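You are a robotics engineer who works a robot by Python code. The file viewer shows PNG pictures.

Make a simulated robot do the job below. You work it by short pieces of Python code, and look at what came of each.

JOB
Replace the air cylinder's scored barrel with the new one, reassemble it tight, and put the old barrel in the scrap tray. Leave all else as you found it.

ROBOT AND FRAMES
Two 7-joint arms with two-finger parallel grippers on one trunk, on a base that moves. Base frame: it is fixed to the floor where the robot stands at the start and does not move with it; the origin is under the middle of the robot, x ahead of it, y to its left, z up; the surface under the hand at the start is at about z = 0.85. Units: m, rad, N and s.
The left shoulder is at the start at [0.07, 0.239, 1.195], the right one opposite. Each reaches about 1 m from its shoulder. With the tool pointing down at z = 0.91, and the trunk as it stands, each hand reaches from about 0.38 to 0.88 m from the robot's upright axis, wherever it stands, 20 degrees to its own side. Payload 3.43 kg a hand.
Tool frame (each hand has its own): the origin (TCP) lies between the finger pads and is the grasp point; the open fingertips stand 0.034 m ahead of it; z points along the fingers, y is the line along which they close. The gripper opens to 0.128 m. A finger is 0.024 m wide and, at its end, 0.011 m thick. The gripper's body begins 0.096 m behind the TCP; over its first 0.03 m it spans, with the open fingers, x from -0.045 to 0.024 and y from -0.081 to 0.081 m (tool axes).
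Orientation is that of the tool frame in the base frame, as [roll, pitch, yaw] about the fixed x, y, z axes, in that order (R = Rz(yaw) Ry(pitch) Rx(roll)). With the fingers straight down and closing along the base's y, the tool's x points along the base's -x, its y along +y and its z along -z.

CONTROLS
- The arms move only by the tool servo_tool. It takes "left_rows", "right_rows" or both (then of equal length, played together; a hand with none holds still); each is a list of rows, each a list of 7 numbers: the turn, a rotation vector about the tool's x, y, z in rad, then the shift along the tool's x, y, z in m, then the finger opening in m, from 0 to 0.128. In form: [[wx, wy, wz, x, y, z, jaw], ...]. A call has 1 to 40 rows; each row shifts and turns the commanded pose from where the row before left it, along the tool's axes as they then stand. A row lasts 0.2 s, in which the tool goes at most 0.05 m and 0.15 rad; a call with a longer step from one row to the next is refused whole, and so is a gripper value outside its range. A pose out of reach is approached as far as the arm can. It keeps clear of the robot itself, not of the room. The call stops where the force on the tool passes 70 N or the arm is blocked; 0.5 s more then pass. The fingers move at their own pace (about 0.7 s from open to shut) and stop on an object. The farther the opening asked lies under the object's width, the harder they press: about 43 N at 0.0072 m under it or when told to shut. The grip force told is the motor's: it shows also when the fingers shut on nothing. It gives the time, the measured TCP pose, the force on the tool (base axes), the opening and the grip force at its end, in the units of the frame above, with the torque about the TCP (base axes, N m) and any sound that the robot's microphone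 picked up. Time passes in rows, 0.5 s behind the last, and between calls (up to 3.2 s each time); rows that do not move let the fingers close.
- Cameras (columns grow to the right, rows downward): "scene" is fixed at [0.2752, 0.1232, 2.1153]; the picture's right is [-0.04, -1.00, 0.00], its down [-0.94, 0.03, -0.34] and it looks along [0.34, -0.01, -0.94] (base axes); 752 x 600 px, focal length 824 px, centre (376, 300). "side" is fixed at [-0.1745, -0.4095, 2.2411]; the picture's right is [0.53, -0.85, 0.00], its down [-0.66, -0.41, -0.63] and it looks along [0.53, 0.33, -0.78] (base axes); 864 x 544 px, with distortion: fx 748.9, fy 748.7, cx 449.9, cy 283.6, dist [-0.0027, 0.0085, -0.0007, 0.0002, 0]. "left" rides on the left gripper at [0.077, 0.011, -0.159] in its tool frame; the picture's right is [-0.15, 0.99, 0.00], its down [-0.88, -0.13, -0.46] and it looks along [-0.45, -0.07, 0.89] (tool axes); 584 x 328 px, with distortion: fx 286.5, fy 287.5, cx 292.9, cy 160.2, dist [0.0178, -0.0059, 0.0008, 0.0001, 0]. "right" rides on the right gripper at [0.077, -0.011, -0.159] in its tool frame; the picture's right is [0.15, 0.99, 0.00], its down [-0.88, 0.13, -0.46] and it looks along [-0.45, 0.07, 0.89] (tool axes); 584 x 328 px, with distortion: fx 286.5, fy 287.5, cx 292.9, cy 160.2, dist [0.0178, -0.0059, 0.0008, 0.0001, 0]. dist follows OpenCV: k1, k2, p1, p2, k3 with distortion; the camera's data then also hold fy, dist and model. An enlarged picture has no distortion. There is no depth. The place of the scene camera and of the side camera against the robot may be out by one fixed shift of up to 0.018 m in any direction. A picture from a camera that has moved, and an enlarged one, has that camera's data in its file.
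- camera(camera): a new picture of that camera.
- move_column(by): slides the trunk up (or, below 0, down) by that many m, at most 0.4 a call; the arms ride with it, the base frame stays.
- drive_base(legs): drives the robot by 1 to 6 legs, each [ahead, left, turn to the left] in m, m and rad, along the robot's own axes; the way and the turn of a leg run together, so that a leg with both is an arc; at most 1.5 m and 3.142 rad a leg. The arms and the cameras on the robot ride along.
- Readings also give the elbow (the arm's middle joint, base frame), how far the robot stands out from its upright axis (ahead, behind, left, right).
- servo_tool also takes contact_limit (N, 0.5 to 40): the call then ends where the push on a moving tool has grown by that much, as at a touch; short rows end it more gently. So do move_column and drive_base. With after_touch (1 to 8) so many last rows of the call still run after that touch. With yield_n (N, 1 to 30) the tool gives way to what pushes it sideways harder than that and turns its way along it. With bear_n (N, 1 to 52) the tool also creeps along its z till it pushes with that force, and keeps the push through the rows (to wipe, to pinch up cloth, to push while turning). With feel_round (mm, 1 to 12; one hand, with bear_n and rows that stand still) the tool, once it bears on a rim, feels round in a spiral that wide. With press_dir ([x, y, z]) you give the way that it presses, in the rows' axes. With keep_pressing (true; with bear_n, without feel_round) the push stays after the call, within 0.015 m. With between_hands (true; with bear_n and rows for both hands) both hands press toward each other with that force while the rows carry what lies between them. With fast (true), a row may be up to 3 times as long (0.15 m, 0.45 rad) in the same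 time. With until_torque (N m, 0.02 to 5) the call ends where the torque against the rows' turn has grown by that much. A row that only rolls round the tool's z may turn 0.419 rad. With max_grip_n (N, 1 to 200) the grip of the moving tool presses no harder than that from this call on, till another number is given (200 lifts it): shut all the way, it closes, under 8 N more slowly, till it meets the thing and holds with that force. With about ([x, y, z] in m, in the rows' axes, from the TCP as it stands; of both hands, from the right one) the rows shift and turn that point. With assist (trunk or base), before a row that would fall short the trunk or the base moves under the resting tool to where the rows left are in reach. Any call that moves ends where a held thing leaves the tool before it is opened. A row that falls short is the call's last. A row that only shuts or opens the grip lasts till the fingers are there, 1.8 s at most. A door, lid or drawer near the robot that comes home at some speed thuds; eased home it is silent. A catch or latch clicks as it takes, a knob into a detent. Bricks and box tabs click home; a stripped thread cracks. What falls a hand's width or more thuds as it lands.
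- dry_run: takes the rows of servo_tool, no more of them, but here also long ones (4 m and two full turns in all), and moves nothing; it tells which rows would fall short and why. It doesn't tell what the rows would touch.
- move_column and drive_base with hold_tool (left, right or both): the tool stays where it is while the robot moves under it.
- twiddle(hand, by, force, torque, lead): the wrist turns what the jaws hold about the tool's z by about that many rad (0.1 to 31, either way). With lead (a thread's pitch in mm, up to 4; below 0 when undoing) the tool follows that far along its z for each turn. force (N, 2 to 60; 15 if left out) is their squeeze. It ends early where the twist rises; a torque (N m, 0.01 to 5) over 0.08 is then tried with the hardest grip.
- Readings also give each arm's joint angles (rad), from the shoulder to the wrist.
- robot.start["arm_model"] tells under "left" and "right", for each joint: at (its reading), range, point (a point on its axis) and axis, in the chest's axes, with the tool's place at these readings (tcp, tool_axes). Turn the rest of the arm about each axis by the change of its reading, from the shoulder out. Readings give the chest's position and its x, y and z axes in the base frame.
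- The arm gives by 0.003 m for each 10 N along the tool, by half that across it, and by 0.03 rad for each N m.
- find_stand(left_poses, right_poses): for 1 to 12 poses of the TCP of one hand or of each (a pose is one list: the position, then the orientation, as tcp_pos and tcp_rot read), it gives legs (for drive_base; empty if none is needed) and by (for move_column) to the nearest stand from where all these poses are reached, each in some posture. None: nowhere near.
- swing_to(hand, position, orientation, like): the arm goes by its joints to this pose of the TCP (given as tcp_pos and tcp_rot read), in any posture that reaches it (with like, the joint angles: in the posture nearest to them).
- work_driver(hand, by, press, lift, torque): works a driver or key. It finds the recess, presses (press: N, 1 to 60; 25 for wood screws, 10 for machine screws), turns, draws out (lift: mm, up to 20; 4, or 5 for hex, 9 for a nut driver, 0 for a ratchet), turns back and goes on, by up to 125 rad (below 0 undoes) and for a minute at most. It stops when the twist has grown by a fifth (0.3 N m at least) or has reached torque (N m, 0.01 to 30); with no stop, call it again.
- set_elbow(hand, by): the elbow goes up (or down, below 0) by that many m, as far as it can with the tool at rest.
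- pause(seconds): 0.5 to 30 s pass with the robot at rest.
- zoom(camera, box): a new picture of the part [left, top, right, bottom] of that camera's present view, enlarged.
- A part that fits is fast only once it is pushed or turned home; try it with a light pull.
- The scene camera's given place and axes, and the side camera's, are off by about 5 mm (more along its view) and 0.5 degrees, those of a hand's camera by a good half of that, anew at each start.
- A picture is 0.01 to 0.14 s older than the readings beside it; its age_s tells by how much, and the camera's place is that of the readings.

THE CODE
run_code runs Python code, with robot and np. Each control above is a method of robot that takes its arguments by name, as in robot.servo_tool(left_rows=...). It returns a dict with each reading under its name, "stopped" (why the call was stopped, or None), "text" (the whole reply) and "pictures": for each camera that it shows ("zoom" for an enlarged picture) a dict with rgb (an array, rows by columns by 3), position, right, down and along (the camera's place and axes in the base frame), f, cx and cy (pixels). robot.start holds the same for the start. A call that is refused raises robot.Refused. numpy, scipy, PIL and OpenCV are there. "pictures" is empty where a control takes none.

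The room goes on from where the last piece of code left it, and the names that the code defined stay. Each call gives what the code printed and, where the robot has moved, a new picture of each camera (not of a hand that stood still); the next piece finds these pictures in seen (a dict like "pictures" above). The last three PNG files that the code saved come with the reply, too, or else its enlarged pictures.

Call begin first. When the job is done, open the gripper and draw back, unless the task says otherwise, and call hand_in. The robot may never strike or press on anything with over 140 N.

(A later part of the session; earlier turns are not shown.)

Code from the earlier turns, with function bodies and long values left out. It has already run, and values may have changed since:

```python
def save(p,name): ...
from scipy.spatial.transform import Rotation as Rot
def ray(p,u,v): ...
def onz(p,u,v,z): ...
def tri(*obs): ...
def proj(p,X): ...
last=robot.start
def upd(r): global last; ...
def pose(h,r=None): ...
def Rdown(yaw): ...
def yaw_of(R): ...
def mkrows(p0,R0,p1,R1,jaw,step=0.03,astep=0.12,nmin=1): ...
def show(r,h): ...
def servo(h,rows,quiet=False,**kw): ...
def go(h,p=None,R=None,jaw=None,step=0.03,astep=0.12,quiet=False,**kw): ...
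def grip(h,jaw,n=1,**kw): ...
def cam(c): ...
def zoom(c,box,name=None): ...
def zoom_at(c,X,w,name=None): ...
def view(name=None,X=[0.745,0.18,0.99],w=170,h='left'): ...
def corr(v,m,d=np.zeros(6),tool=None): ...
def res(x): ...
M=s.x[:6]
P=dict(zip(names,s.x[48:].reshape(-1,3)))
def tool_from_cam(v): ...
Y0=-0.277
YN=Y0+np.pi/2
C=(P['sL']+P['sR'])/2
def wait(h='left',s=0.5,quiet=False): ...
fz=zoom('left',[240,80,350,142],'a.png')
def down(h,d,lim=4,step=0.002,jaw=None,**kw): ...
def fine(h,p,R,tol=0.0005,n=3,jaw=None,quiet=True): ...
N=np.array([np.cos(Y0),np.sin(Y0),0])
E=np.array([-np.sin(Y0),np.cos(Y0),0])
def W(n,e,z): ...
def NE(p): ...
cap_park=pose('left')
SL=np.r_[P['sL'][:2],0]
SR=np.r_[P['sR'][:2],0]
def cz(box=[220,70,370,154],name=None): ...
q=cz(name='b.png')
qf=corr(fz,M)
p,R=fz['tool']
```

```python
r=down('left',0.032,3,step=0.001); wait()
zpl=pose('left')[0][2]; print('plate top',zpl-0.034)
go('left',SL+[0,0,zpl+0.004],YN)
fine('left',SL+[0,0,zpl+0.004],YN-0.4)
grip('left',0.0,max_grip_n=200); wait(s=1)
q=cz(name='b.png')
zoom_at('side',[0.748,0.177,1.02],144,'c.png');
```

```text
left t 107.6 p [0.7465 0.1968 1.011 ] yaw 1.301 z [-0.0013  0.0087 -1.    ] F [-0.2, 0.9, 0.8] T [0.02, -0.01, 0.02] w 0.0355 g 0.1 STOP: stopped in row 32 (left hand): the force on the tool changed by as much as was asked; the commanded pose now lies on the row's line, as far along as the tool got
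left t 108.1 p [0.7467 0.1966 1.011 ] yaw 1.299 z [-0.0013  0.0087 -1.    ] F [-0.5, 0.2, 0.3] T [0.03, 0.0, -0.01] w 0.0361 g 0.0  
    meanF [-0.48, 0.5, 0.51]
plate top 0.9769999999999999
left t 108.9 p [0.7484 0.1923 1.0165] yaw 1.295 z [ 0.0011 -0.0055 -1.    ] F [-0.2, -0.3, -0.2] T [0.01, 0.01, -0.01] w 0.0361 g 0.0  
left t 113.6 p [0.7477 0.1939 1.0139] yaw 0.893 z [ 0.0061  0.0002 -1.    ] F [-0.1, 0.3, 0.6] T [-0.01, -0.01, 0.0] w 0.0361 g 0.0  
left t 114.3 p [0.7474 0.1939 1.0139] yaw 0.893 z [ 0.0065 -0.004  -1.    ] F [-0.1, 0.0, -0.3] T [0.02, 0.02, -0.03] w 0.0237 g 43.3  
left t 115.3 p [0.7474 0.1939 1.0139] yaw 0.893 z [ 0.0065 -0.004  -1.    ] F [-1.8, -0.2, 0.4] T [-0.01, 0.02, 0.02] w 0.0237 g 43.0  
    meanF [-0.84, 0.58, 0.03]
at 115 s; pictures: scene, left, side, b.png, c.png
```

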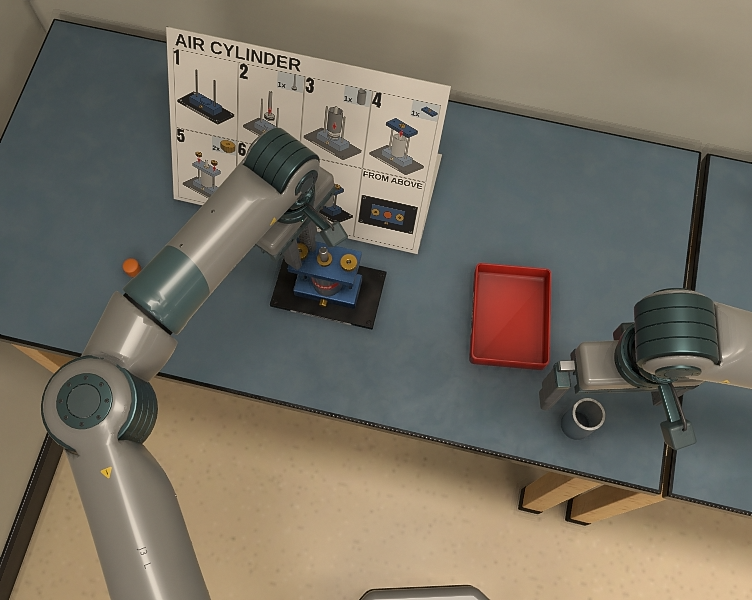

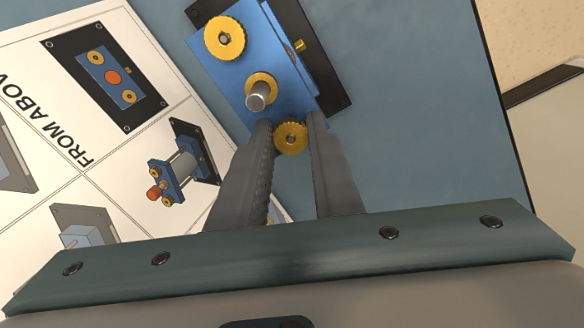

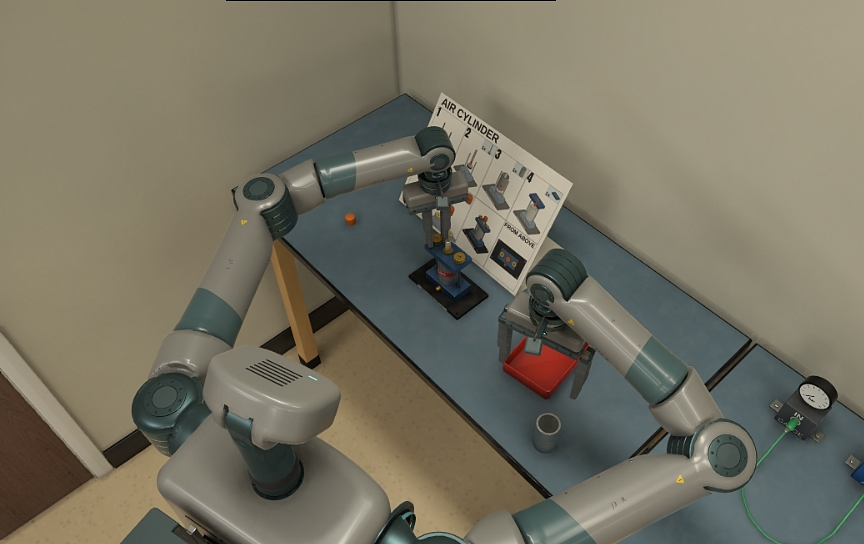

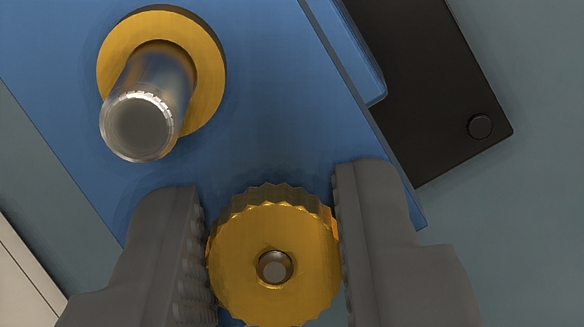

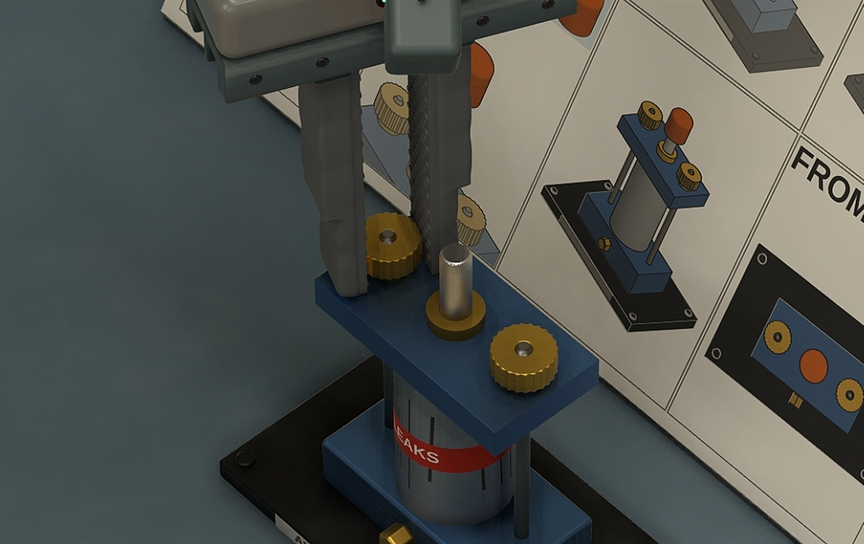

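```python
nutLview=q
for i in range(8):
    r=servo('left',[[0,0,-0.015,0,0,0,0.0]])
r=servo('left',[[0,0,-0.1,0,0,0,0.0]]*3)
r=servo('left',[[0,0,-0.1,0,0,0,0.0]]*4)
q=cz(name='b.png')
```

```text
left t 115.7 p [0.7474 0.1939 1.0139] yaw 0.895 z [ 0.0065 -0.004  -1.    ] F [-1.3, 0.8, 0.4] T [-0.01, -0.02, -0.21] w 0.0237 g 43.1  
left t 116.2 p [0.7473 0.1938 1.0139] yaw 0.911 z [ 0.0028 -0.0022 -1.    ] F [1.3, 0.5, 0.0] T [0.01, -0.01, -0.27] w 0.0237 g 43.6  
left t 116.8 p [0.7472 0.1936 1.0139] yaw 0.930 z [ 0.0057 -0.0017 -1.    ] F [2.6, -0.5, 0.4] T [0.04, -0.05, -0.26] w 0.0237 g 43.3  
left t 117.4 p [0.7467 0.194  1.0149] yaw 0.940 z [ 0.0063 -0.0009 -1.    ] F [3.2, 0.4, -0.8] T [0.02, -0.03, -0.21] w 0.0237 g 42.9  
left t 117.9 p [0.7466 0.1938 1.0149] yaw 0.961 z [ 0.0052  0.0012 -1.    ] F [2.7, -0.2, 0.4] T [-0.04, -0.08, -0.22] w 0.0236 g 42.9  
left t 118.4 p [0.7466 0.1937 1.0149] yaw 0.971 z [ 0.0069  0.0001 -1.    ] F [2.3, -1.2, 0.4] T [0.0, -0.05, -0.22] w 0.0236 g 42.9  
left t 118.9 p [0.7465 0.1935 1.0149] yaw 0.989 z [ 0.0074  0.0011 -1.    ] F [3.0, -2.0, -0.3] T [0.02, -0.05, -0.22] w 0.0236 g 42.7  
left t 119.7 p [0.7467 0.1936 1.0149] yaw 1.009 z [ 0.0033  0.0003 -1.    ] F [-0.9, -2.8, 0.2] T [-0.02, 0.0, -0.15] w 0.0237 g 43.1  
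left t 120.8 p [0.7479 0.1912 1.0146] yaw 1.305 z [ 0.0044 -0.0012 -1.    ] F [2.5, -2.4, -0.4] T [-0.05, 0.0, -0.34] w 0.0232 g 43.2  
left t 122.2 p [0.7491 0.1927 1.0142] yaw 1.708 z [ 0.0077  0.     -1.    ] F [3.2, -4.9, -0.5] T [-0.03, -0.06, -0.08] w 0.0232 g 43.2
at 122 s; pictures: scene, left, side, b.png
```

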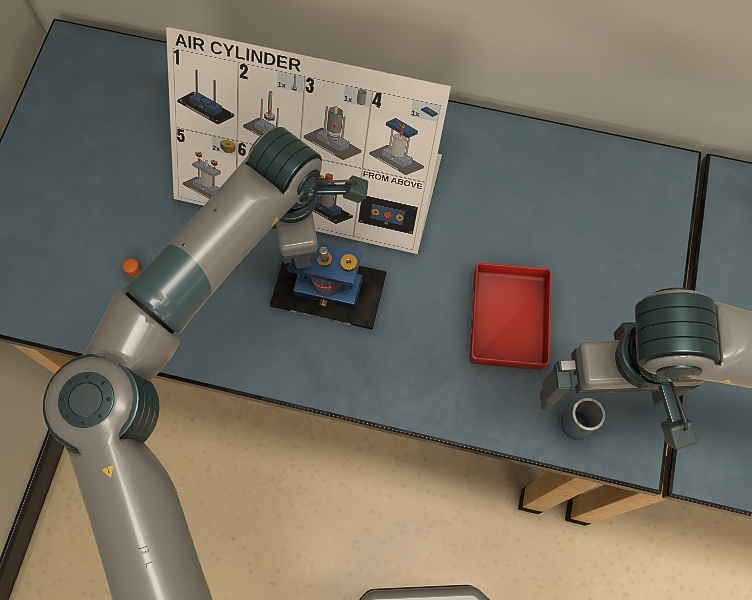

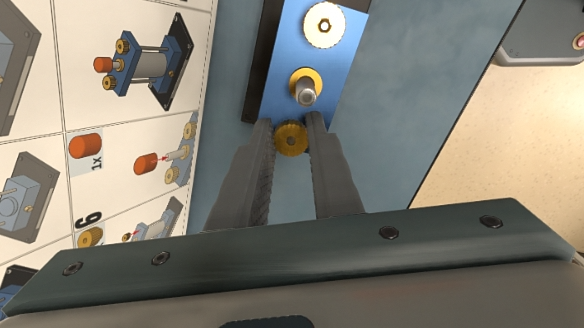

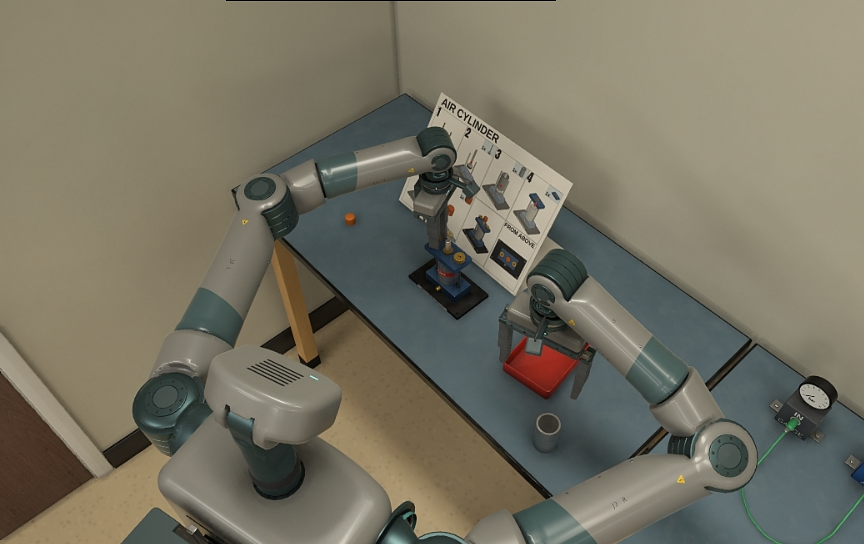

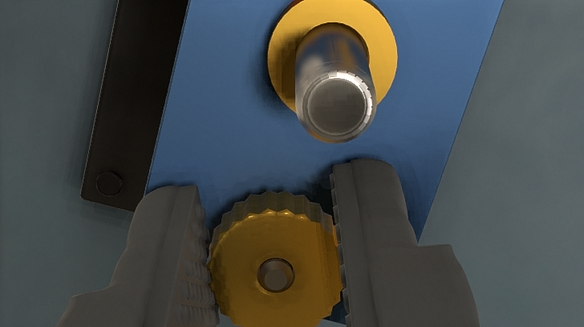

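```python
grip('left',0.032)
fine('left',SL+[0,0,1.0155],YN-0.7)
q=cz([255,110,325,150],name='a.png')
grip('left',0.0,max_grip_n=200); wait()
for i in range(5): r=servo('left',[[0,0,-0.14,0,0,0,0.0]]*2)
q=cz([255,110,325,150],name='b.png')
zoom_at('side',[0.748,0.177,1.02],144,'c.png');
```

```text
left t 123.3 p [0.7479 0.1928 1.0141] yaw 1.710 z [ 0.0074  0.002  -1.    ] F [0.4, 0.0, -0.1] T [-0.04, -0.01, 0.01] w 0.0326 g 0.0  
left t 129.1 p [0.7478 0.1942 1.0154] yaw 0.597 z [ 0.0001 -0.0055 -1.    ] F [0.4, 0.2, -0.3] T [0.02, 0.02, -0.02] w 0.0326 g 0.0  
left t 129.7 p [0.7476 0.1944 1.0153] yaw 0.597 z [-0.0005 -0.0011 -1.    ] F [-2.0, 0.5, -0.9] T [-0.22, -0.04, 0.01] w 0.0234 g 43.2  
left t 130.2 p [0.7476 0.1944 1.0153] yaw 0.597 z [-0.0005 -0.0011 -1.    ] F [-1.4, 0.7, -0.1] T [-0.12, -0.02, -0.01] w 0.0234 g 43.0  
    meanF [-1.71, 1.28, 0.22]
left t 131.2 p [0.7473 0.1934 1.0142] yaw 0.872 z [-0.0031 -0.0013 -1.    ] F [-0.5, -1.8, 2.2] T [-0.02, -0.02, -0.06] w 0.0234 g 43.6  
left t 132.2 p [0.7478 0.193  1.0142] yaw 1.152 z [ 0.0001 -0.0012 -1.    ] F [-0.4, -1.2, 3.0] T [-0.01, -0.01, -0.04] w 0.0234 g 43.0  
left t 133.2 p [0.7486 0.1925 1.015 ] yaw 1.431 z [ 0.0024 -0.0014 -1.    ] F [3.8, -1.1, -0.1] T [-0.05, -0.02, -0.1] w 0.0234 g 43.0  
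left t 134.2 p [0.7487 0.1929 1.0157] yaw 1.714 z [ 0.001  -0.0029 -1.    ] F [6.5, -1.9, 2.3] T [-0.02, 0.05, -0.05] w 0.0234 g 42.6  
left t 135.2 p [0.7501 0.1931 1.0154] yaw 1.998 z [ 0.0027 -0.0021 -1.    ] F [6.9, -2.1, 1.6] T [-0.04, 0.05, -0.05] w 0.0234 g 42.6
at 135 s; pictures: scene, left, side, a.png, b.png, c.png
```

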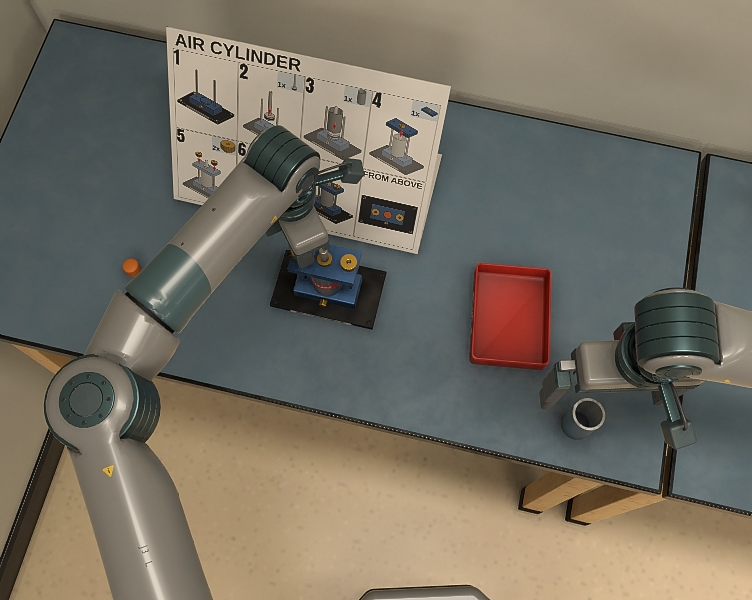

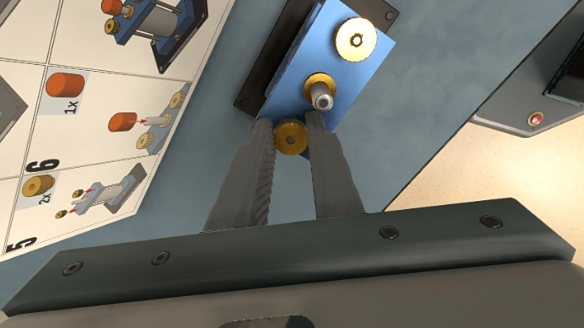

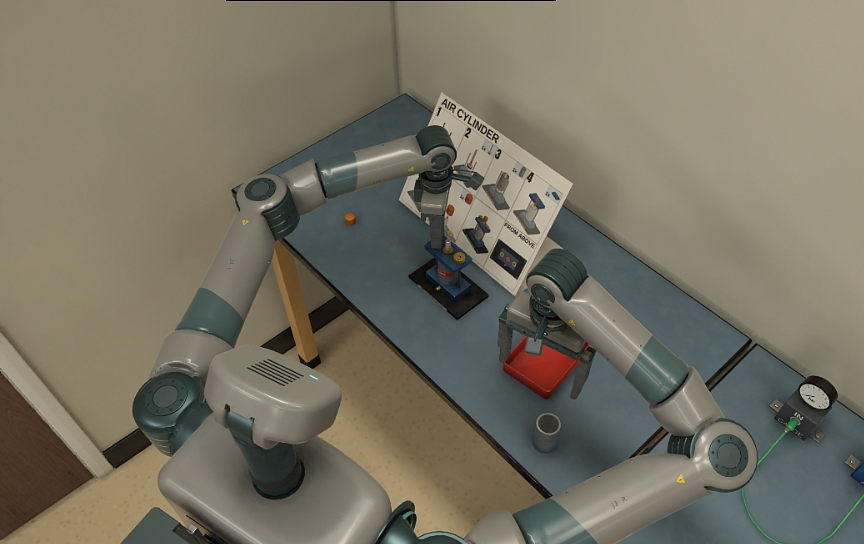

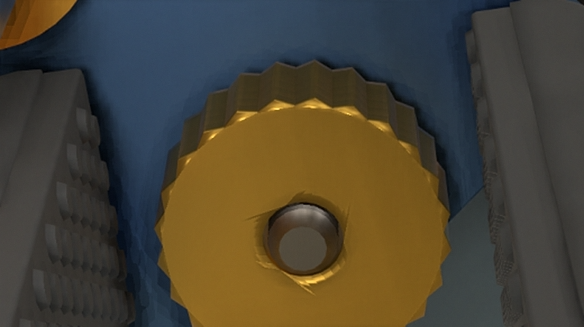

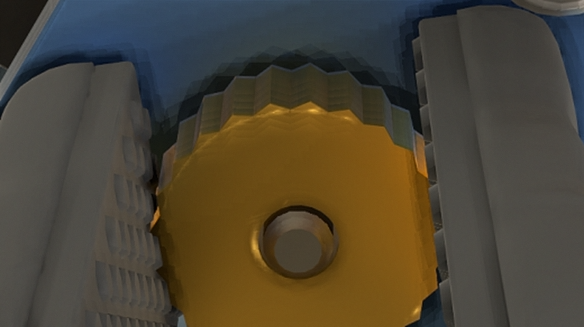

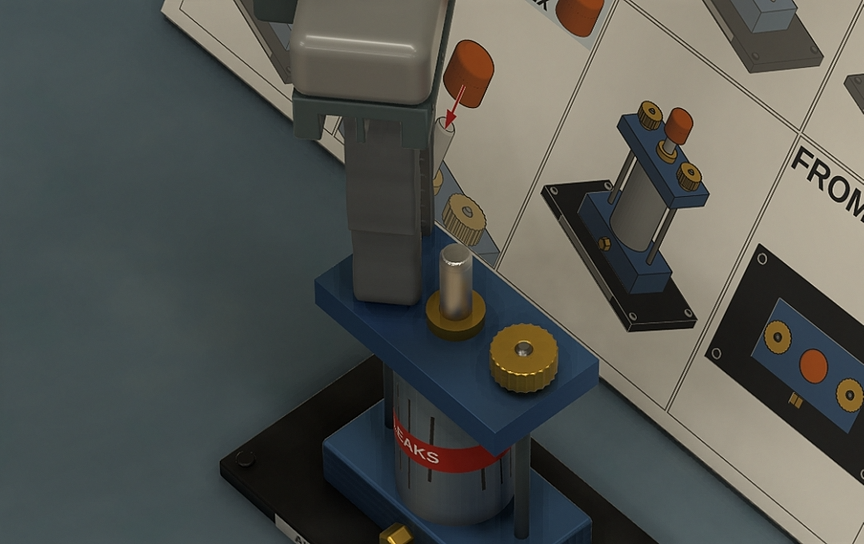

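```python
p,R=q['tool']
for z in (0.991,0.993,0.995):
    X=onz(q,299,243,z); print(X,R.T@(X-p))
print(p,pose('left')[0])
grip('left',0.032); wait()
q=cz([255,110,325,150],name='b.png')
print(last['text'])
```

```text
[0.7475 0.196  0.991 ] [-0.0029 -0.0005  0.0244]
[0.7478 0.1952 0.993 ] [-0.0021 -0.0003  0.0224]
[0.748  0.1944 0.995 ] [-0.0012 -0.0002  0.0204]
[0.7483 0.1932 1.0155] [0.7501 0.1931 1.0154]
left t 136.9 p [0.7496 0.1947 1.0143] yaw 1.997 z [-0.0006 -0.0025 -1.    ] F [0.6, -0.5, -0.3] T [0.0, 0.02, 0.01] w 0.0324 g 0.1  
left t 137.5 p [0.7497 0.1946 1.0144] yaw 1.997 z [-0.0006 -0.0025 -1.    ] F [0.3, 0.3, 0.7] T [-0.02, -0.05, -0.01] w 0.0324 g 0.0  
    meanF [0.0, 0.15, 0.41]
time_s: 137.5
left_tcp_pos: [0.7497, 0.1946, 1.0144]
left_tcp_rot: [3.14, -0.002, -1.145]
left_contact_force: [0.3, 0.3, 0.7]
left_mean force: [0.0, 0.15, 0.41]
left_wrist_torque: [-0.02, -0.05, -0.01]
left_grip_width: 0.0324
left_grip_force: 0.0
left_joint angles: [1.621, 0.442, -1.503, 1.164, -1.566, 1.665, -0.421]
left_elbow: [0.4701, 0.3904, 1.2174]
right_tcp_pos: [0.4877, -0.1838, 1.1347]
right_tcp_rot: [3.14, -0.002, 3.141]
right_contact_force: [0.3, -1.6, 0.5]
right_mean force: [-0.28, -0.02, 0.18]
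right_wrist_torque: [-0.01, 0.03, 0.01]
right_grip_width: 0.1282
right_grip_force: 0.2
right_joint angles: [1.606, 0.668, -1.086, 2.075, -1.285, 1.995, -1.665]
right_elbow: [0.4253, -0.4839, 1.2262]
trunk travel left (down, up): [-0.678, 0.262]
robot x, y, heading: [0.0009, 0.0012, 0.0]
stands out: [0.818, 0.299, 0.469, 0.564]
chest position: [0.0055, -0.0006, 1.1974]
chest axes: [[1.0, 0.0, -0.0047], [0.0, 1.0, 0.0002], [0.0047, -0.0002, 1.0]]
at 137 s; pictures: scene, left, side, b.png
```

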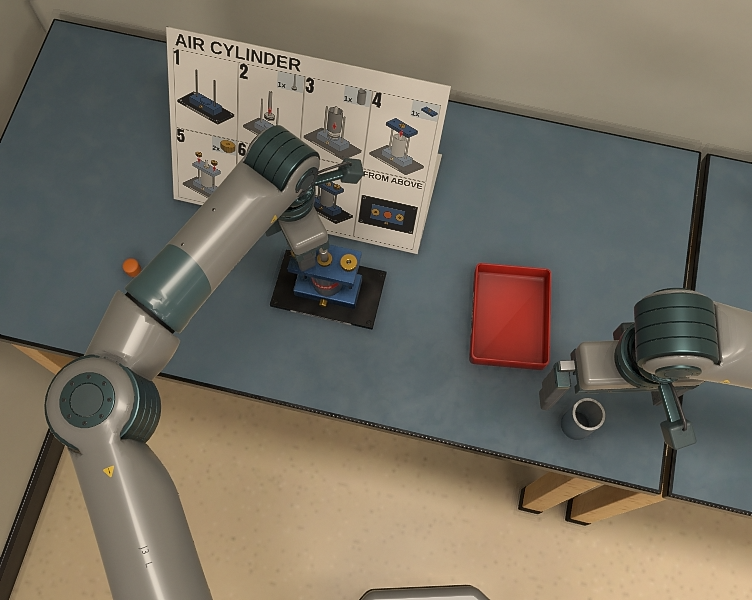

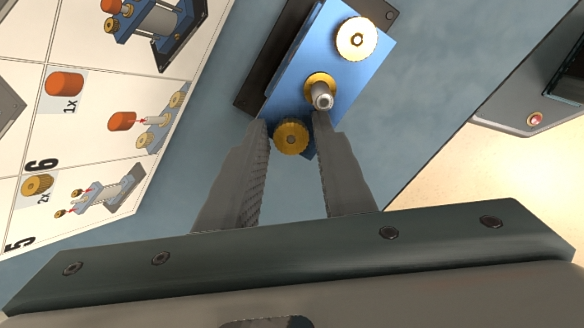

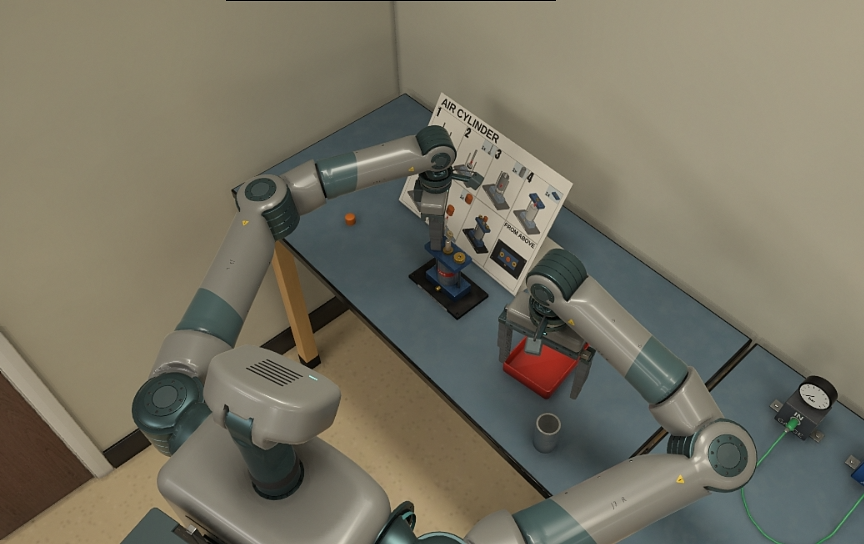

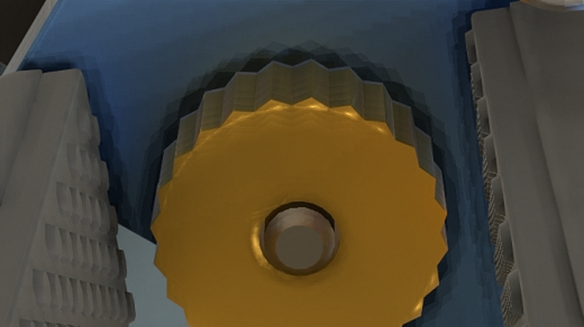

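```python
SL=np.array([0.7485,0.1950,0]); SR=SR+np.array([0.0005,0.0005,0])
HW=0.72
def back(S,z,yaw,gain=0.4,opening=0.032):
    # open, then roll to yaw with a soft position correction
    p0,R0=pose('left'); t=np.array([S[0],S[1],z]); 
    dy=yaw-yaw_of(R0); n=max(1,int(np.ceil(abs(dy)/0.37)))
    rows=[[0,0,0,0,0,0,opening]]*2+[[0,0,float(-dy/n),0,0,0,opening]]*n
    servo('left',rows,quiet=True)
    p0,R0=pose('left'); ea=Rot.from_matrix(Rdown(yaw)@R0.T).as_rotvec()
    if np.linalg.norm(t-p0)>0.0007 or np.linalg.norm(ea)>0.008:
        go('left',p0+gain*(t-p0),Rot.from_rotvec(0.3*ea).as_matrix()@R0,quiet=True)
def stroke(ang,pitch,jaw=0.0205,**kw):
    # ang>0: anticlockwise from above (undo)
    n=int(np.ceil(abs(ang)/0.37)); dz=pitch*ang/(2*np.pi)
    rows=[[0,0,0,0,0,0,jaw]]*2+[[0,0,float(-ang/n),0,0,float(-dz/n),jaw]]*n+[[0,0,0,0,0,0,jaw]]*2
    r=servo('left',rows,quiet=True,**kw)
    p,R=pose('left')
    snd=[l for l in r['text'].split('\n') if 'sound' in l.lower()]
    print('p',p,'yaw %.2f'%yaw_of(R),'F',r.get('left_mean force',r['left_contact_force']),'Tz',r['left_wrist_torque'][2],'w',r['left_grip_width'],'g',r['left_grip_force'],r['stopped'] or '',snd or '')
    return r
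turned=0.82+1.4; zt=1.0155; pitch=0.001
for i in range(9):
    back(SL,zt,YN-HW); r=stroke(2*HW,pitch); turned+=2*HW; zt+=pitch*2*HW/6.283
    if r['stopped']: break
back(SL,zt,YN)
q=cz([250,108,330,168],name='b.png'); print(turned,zt)
zoom_at('side',[0.748,0.177,1.02],144,'c.png');
```

```text
p [0.748  0.1953 1.0158] yaw 2.01 F [-0.42, 2.79, 0.1] Tz -0.04 w 0.0238 g 17.2  
p [0.7491 0.1958 1.0157] yaw 2.01 F [-2.49, -1.82, 0.01] Tz -0.01 w 0.0241 g 21.0  
p [0.7483 0.1963 1.0172] yaw 2.01 F [-1.32, 0.56, -0.06] Tz -0.01 w 0.0241 g 20.7  
p [0.7478 0.1951 1.0176] yaw 2.02 F [-1.03, 0.53, -0.3] Tz 0.0 w 0.0235 g 16.7  
p [0.7483 0.1935 1.0169] yaw 2.01 F [-1.96, -0.04, 0.03] Tz -0.02 w 0.0239 g 17.1  
p [0.7489 0.1958 1.0174] yaw 2.01 F [-1.95, 0.58, -0.39] Tz 0.01 w 0.024 g 20.9  
p [0.7493 0.1957 1.0181] yaw 2.02 F [-1.26, -1.08, 0.21] Tz 0.0 w 0.0238 g 21.4  
p [0.749  0.1956 1.0175] yaw 2.01 F [-2.44, 1.23, 0.45] Tz -0.02 w 0.0236 g 16.9  
p [0.7484 0.195  1.0177] yaw 2.01 F [1.58, 1.09, 0.19] Tz 0.01 w 0.0238 g 16.9  
15.179999999999996 1.0175627088970243
at 182 s; pictures: scene, left, side, b.png, c.png
```

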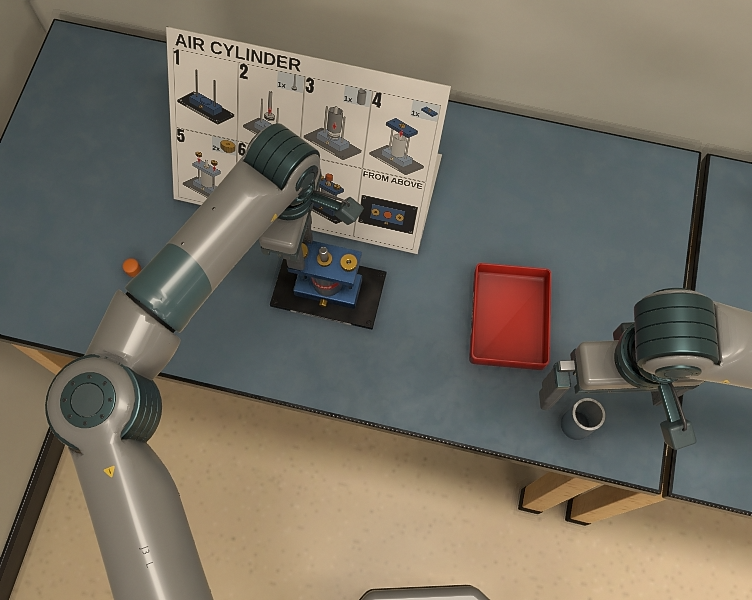

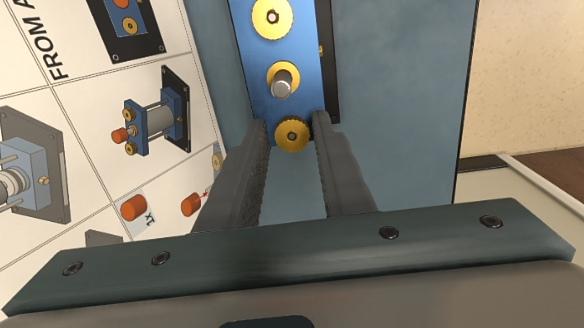

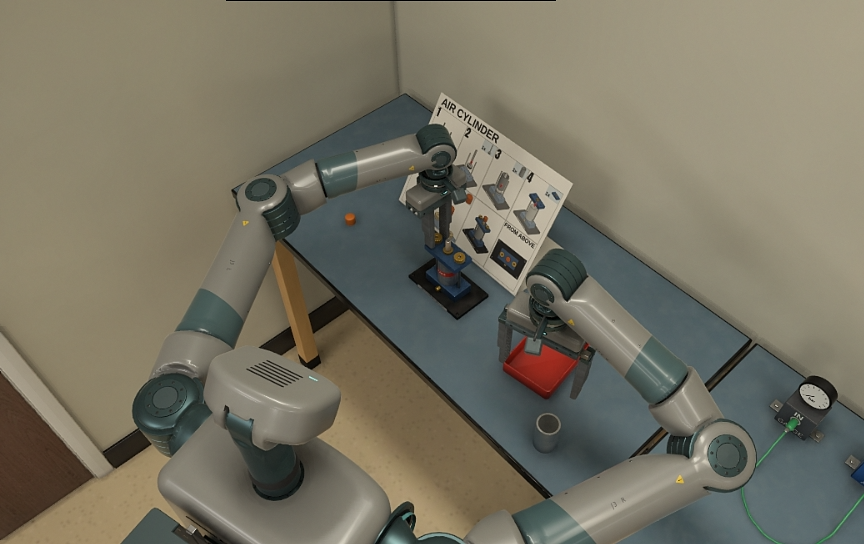

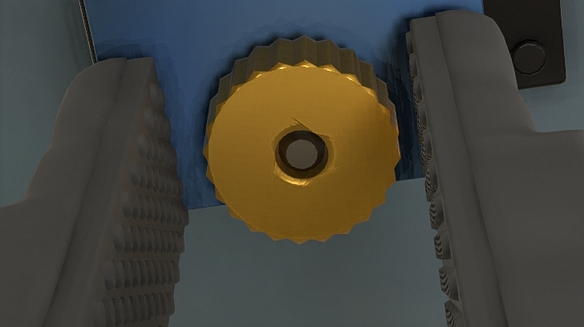

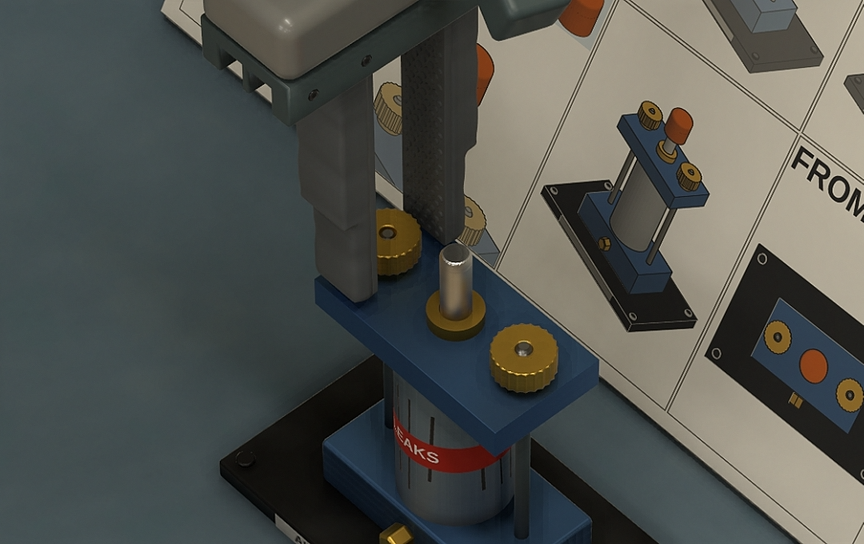

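```python
def pulltest(d=0.0025,jaw=0.0205):
    r=servo('left',[[0,0,0,0,0,-d,jaw]]+[[0,0,0,0,0,0,jaw]]*3,quiet=True)
    fz=r['left_mean force'][2]
    if fz<-1.8:
        servo('left',[[0,0,0,0,0,d,jaw]],quiet=True)
    print('     pull',fz,r['left_tcp_pos'][2])
    return fz>=-1.8
def undo(S,n):
    global turned,zt
    for i in range(n):
        back(S,zt,YN-HW); r=stroke(2*HW,pitch); turned+=2*HW; zt+=pitch*2*HW/6.283
        if r['stopped']: return 'stop'
        if turned>18 and pulltest(): return 'free'
    return None
res_=undo(SL,16); print(res_,turned,zt)
q=cz([250,108,330,168],name='b.png')
zoom_at('side',[0.748,0.177,1.02],144,'c.png');
```

```text
p [0.7478 0.1955 1.019 ] yaw 2.01 F [-1.58, 0.66, 0.44] Tz -0.02 w 0.0241 g 20.2  
p [0.7482 0.195  1.0181] yaw 2.02 F [1.34, -2.45, -1.99] Tz -0.03 w 0.024 g 17.7  
     pull -5.67 1.0181
p [0.7486 0.1962 1.0188] yaw 2.02 F [4.89, -0.78, 0.02] Tz -0.04 w 0.0237 g 16.5  
     pull -3.34 1.0188
p [0.7489 0.1947 1.0185] yaw 2.01 F [2.95, -2.35, 0.3] Tz 0.01 w 0.024 g 16.6  
     pull -3.48 1.0185
p [0.7487 0.1954 1.0181] yaw 2.01 F [4.68, -0.62, 0.04] Tz -0.03 w 0.024 g 20.5  
     pull -5.84 1.0181
p [0.7489 0.1963 1.0184] yaw 2.01 F [-1.97, 0.36, 0.26] Tz -0.05 w 0.0237 g 21.0  
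     pull -3.82 1.0185
p [0.7486 0.195  1.0194] yaw 2.01 F [-0.75, 0.1, -1.56] Tz -0.02 w 0.0234 g 17.0  
     pull -6.19 1.0194
p [0.748  0.1954 1.0208] yaw 2.02 F [0.98, 0.52, 0.65] Tz 0.0 w 0.0239 g 20.5  
     pull -0.17 1.0223
free 26.700000000000006 1.0193962279166013
at 230 s; pictures: scene, left, side, b.png, c.png
```

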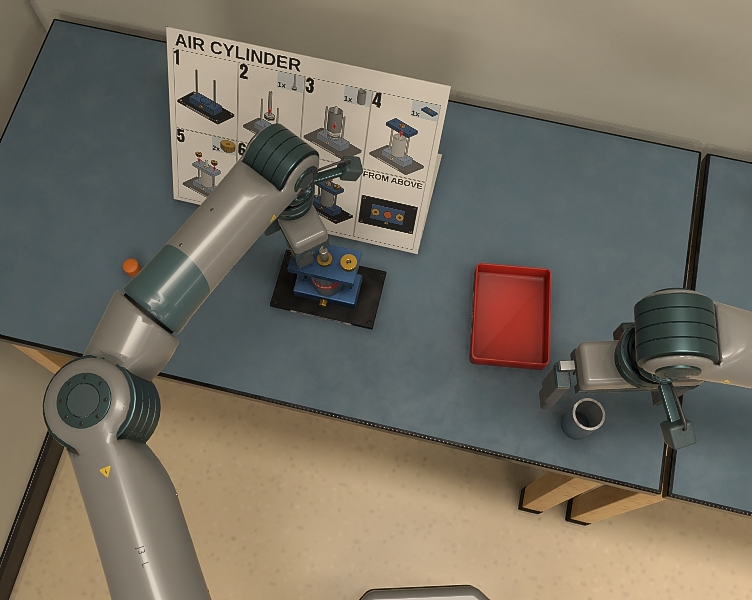

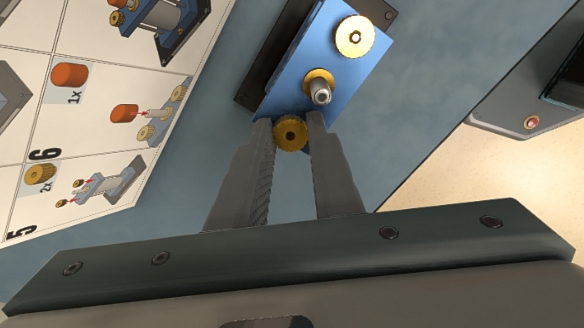

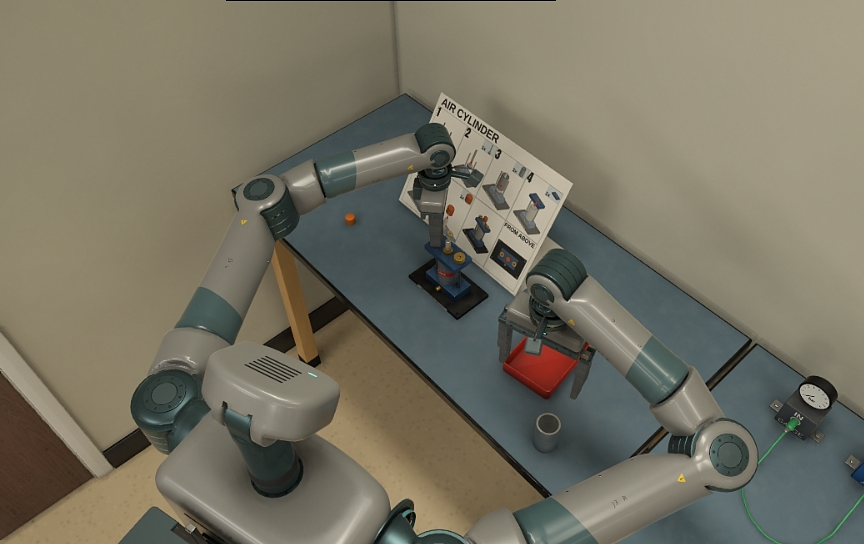

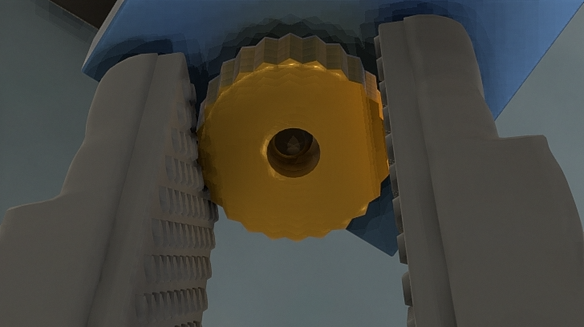

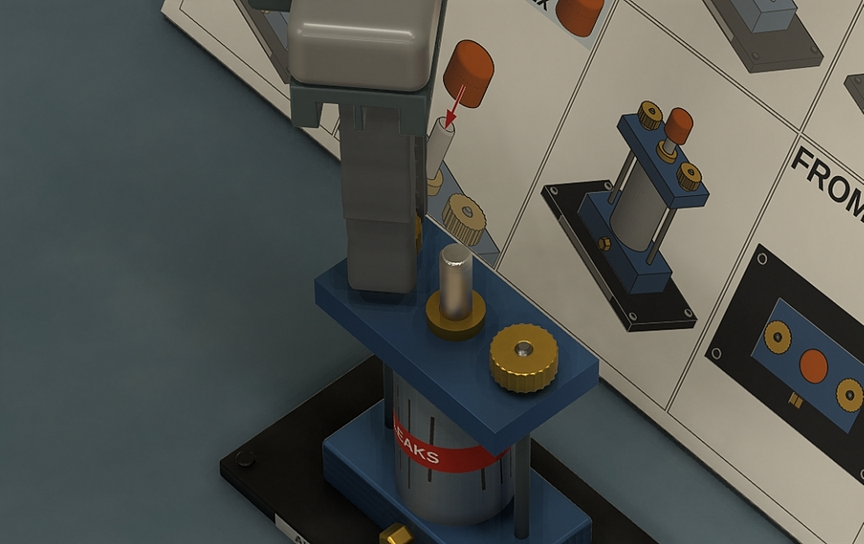

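```python
nutL_off=pose('left'); nutL_held=q
r=down('left',-0.02,5,step=0.001)
if not r['stopped']:
    go('left',SL+[0,0,1.06],YN)
    q=cz(name='b.png')
zoom_at('side',[0.748,0.177,1.02],144,'c.png');
```

```text
left t 234.3 p [0.7487 0.1963 1.0406] yaw 2.015 z [ 0.0055  0.0015 -1.    ] F [0.5, -0.2, -0.5] T [0.01, 0.01, -0.03] w 0.0239 g 20.5  
left t 236.3 p [0.7472 0.1935 1.0615] yaw 1.304 z [-0.0054  0.0015 -1.    ] F [-0.5, 0.7, 0.0] T [0.0, -0.01, -0.03] w 0.0239 g 20.5
at 236 s; pictures: scene, left, side, b.png, c.png
```

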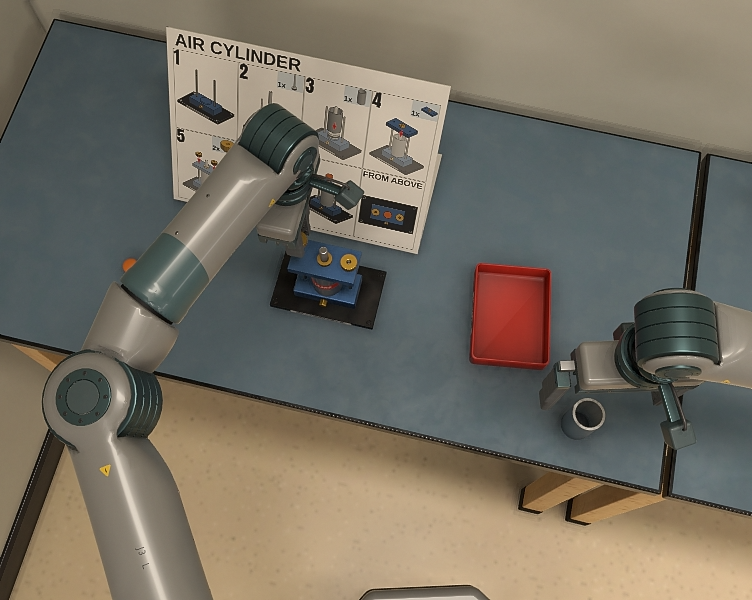

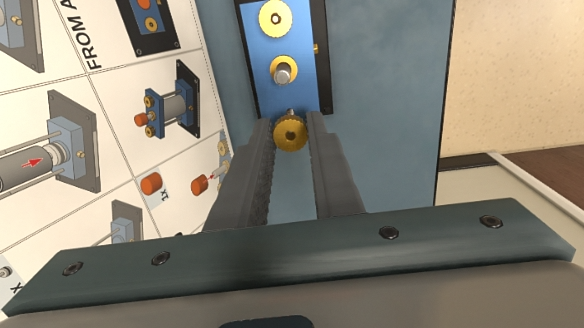

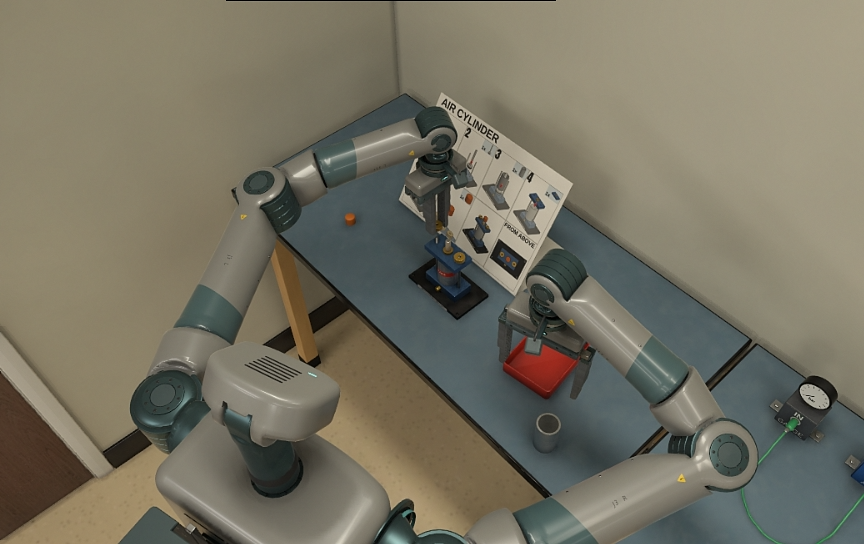

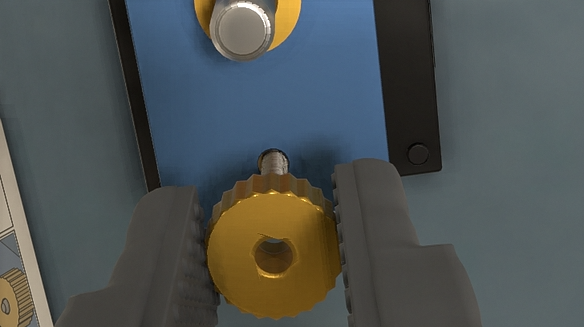

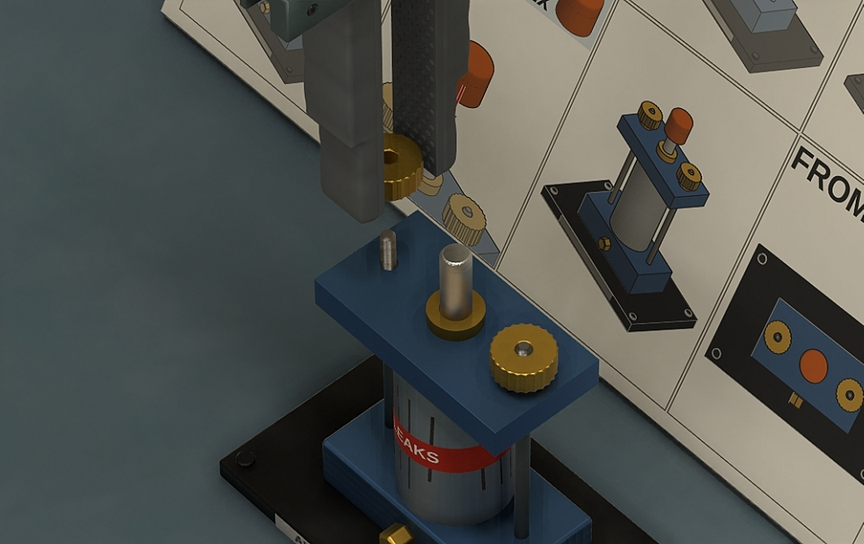

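```python
nutL_held2=q
def park(n,e,zfast,zlim,opening,name='a.png',zup=1.07):
    z0=pose('left')[0][2]
    go('left',W(n,e,max(z0,zup)),YN,quiet=True)
    go('left',W(n,e,zfast+0.02),YN,quiet=True)
    fine('left',W(n,e,zfast),YN,tol=0.001)
    r=down('left',zlim,3,step=0.001); wait()
    assert r['stopped']
    pk=pose('left')
    grip('left',opening,n=2)
    go('left',pk[0]+[0,0,0.02],pk[1],step=0.01,quiet=True)
    v=cz(name=name)
    go('left',W(n,e,zup),YN,quiet=True)
    return pk,v
nutL_park,nutL_pv=park(-0.04,0.26,0.90,0.02,0.036)
go('left',SR+[0,0,1.07],YN,jaw=0.034)
fine('left',SR+[0,0,1.04],YN)
q=cz(name='b.png'); print(proj(q,SR+[0,0,0.993]))
```

```text
left t 244.7 p [0.77   0.4209 0.9006] yaw 1.293 z [ 0.0003 -0.0011 -1.    ] F [-0.4, -0.7, -1.1] T [0.03, 0.02, 0.0] w 0.0239 g 20.0  
left t 248.4 p [0.7706 0.4213 0.8891] yaw 1.293 z [ 0.     -0.0021 -1.    ] F [-1.2, -0.7, 0.6] T [0.0, 0.01, 0.0] w 0.0239 g 20.6 STOP: stopped in row 16 (left hand): the force on the tool changed by as much as was asked; the commanded pose now lies on the row's line, as far along as the tool got
left t 249.0 p [0.7707 0.4214 0.8891] yaw 1.293 z [ 0.0003 -0.0011 -1.    ] F [-0.6, 0.1, 0.6] T [-0.02, -0.01, -0.01] w 0.0239 g 20.2  
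    meanF [-0.54, -0.61, 1.46]
left t 249.9 p [0.7698 0.4211 0.8874] yaw 1.293 z [ 0.     -0.0021 -1.    ] F [-0.5, -0.1, -0.1] T [0.03, -0.01, 0.01] w 0.036 g 0.1  
left t 255.5 p [0.7261 0.1289 1.0705] yaw 1.294 z [-0.      0.0021 -1.    ] F [-0.3, 0.2, -0.6] T [0.02, 0.0, -0.02] w 0.0337 g 0.0  
left t 258.7 p [0.7283 0.1242 1.0396] yaw 1.292 z [-0.0003  0.0011 -1.    ] F [-0.1, -1.0, 0.4] T [0.01, 0.03, 0.0] w 0.0337 g 0.1  
[269.2765 222.5817]
at 259 s; pictures: scene, left, side, a.png, b.png
```

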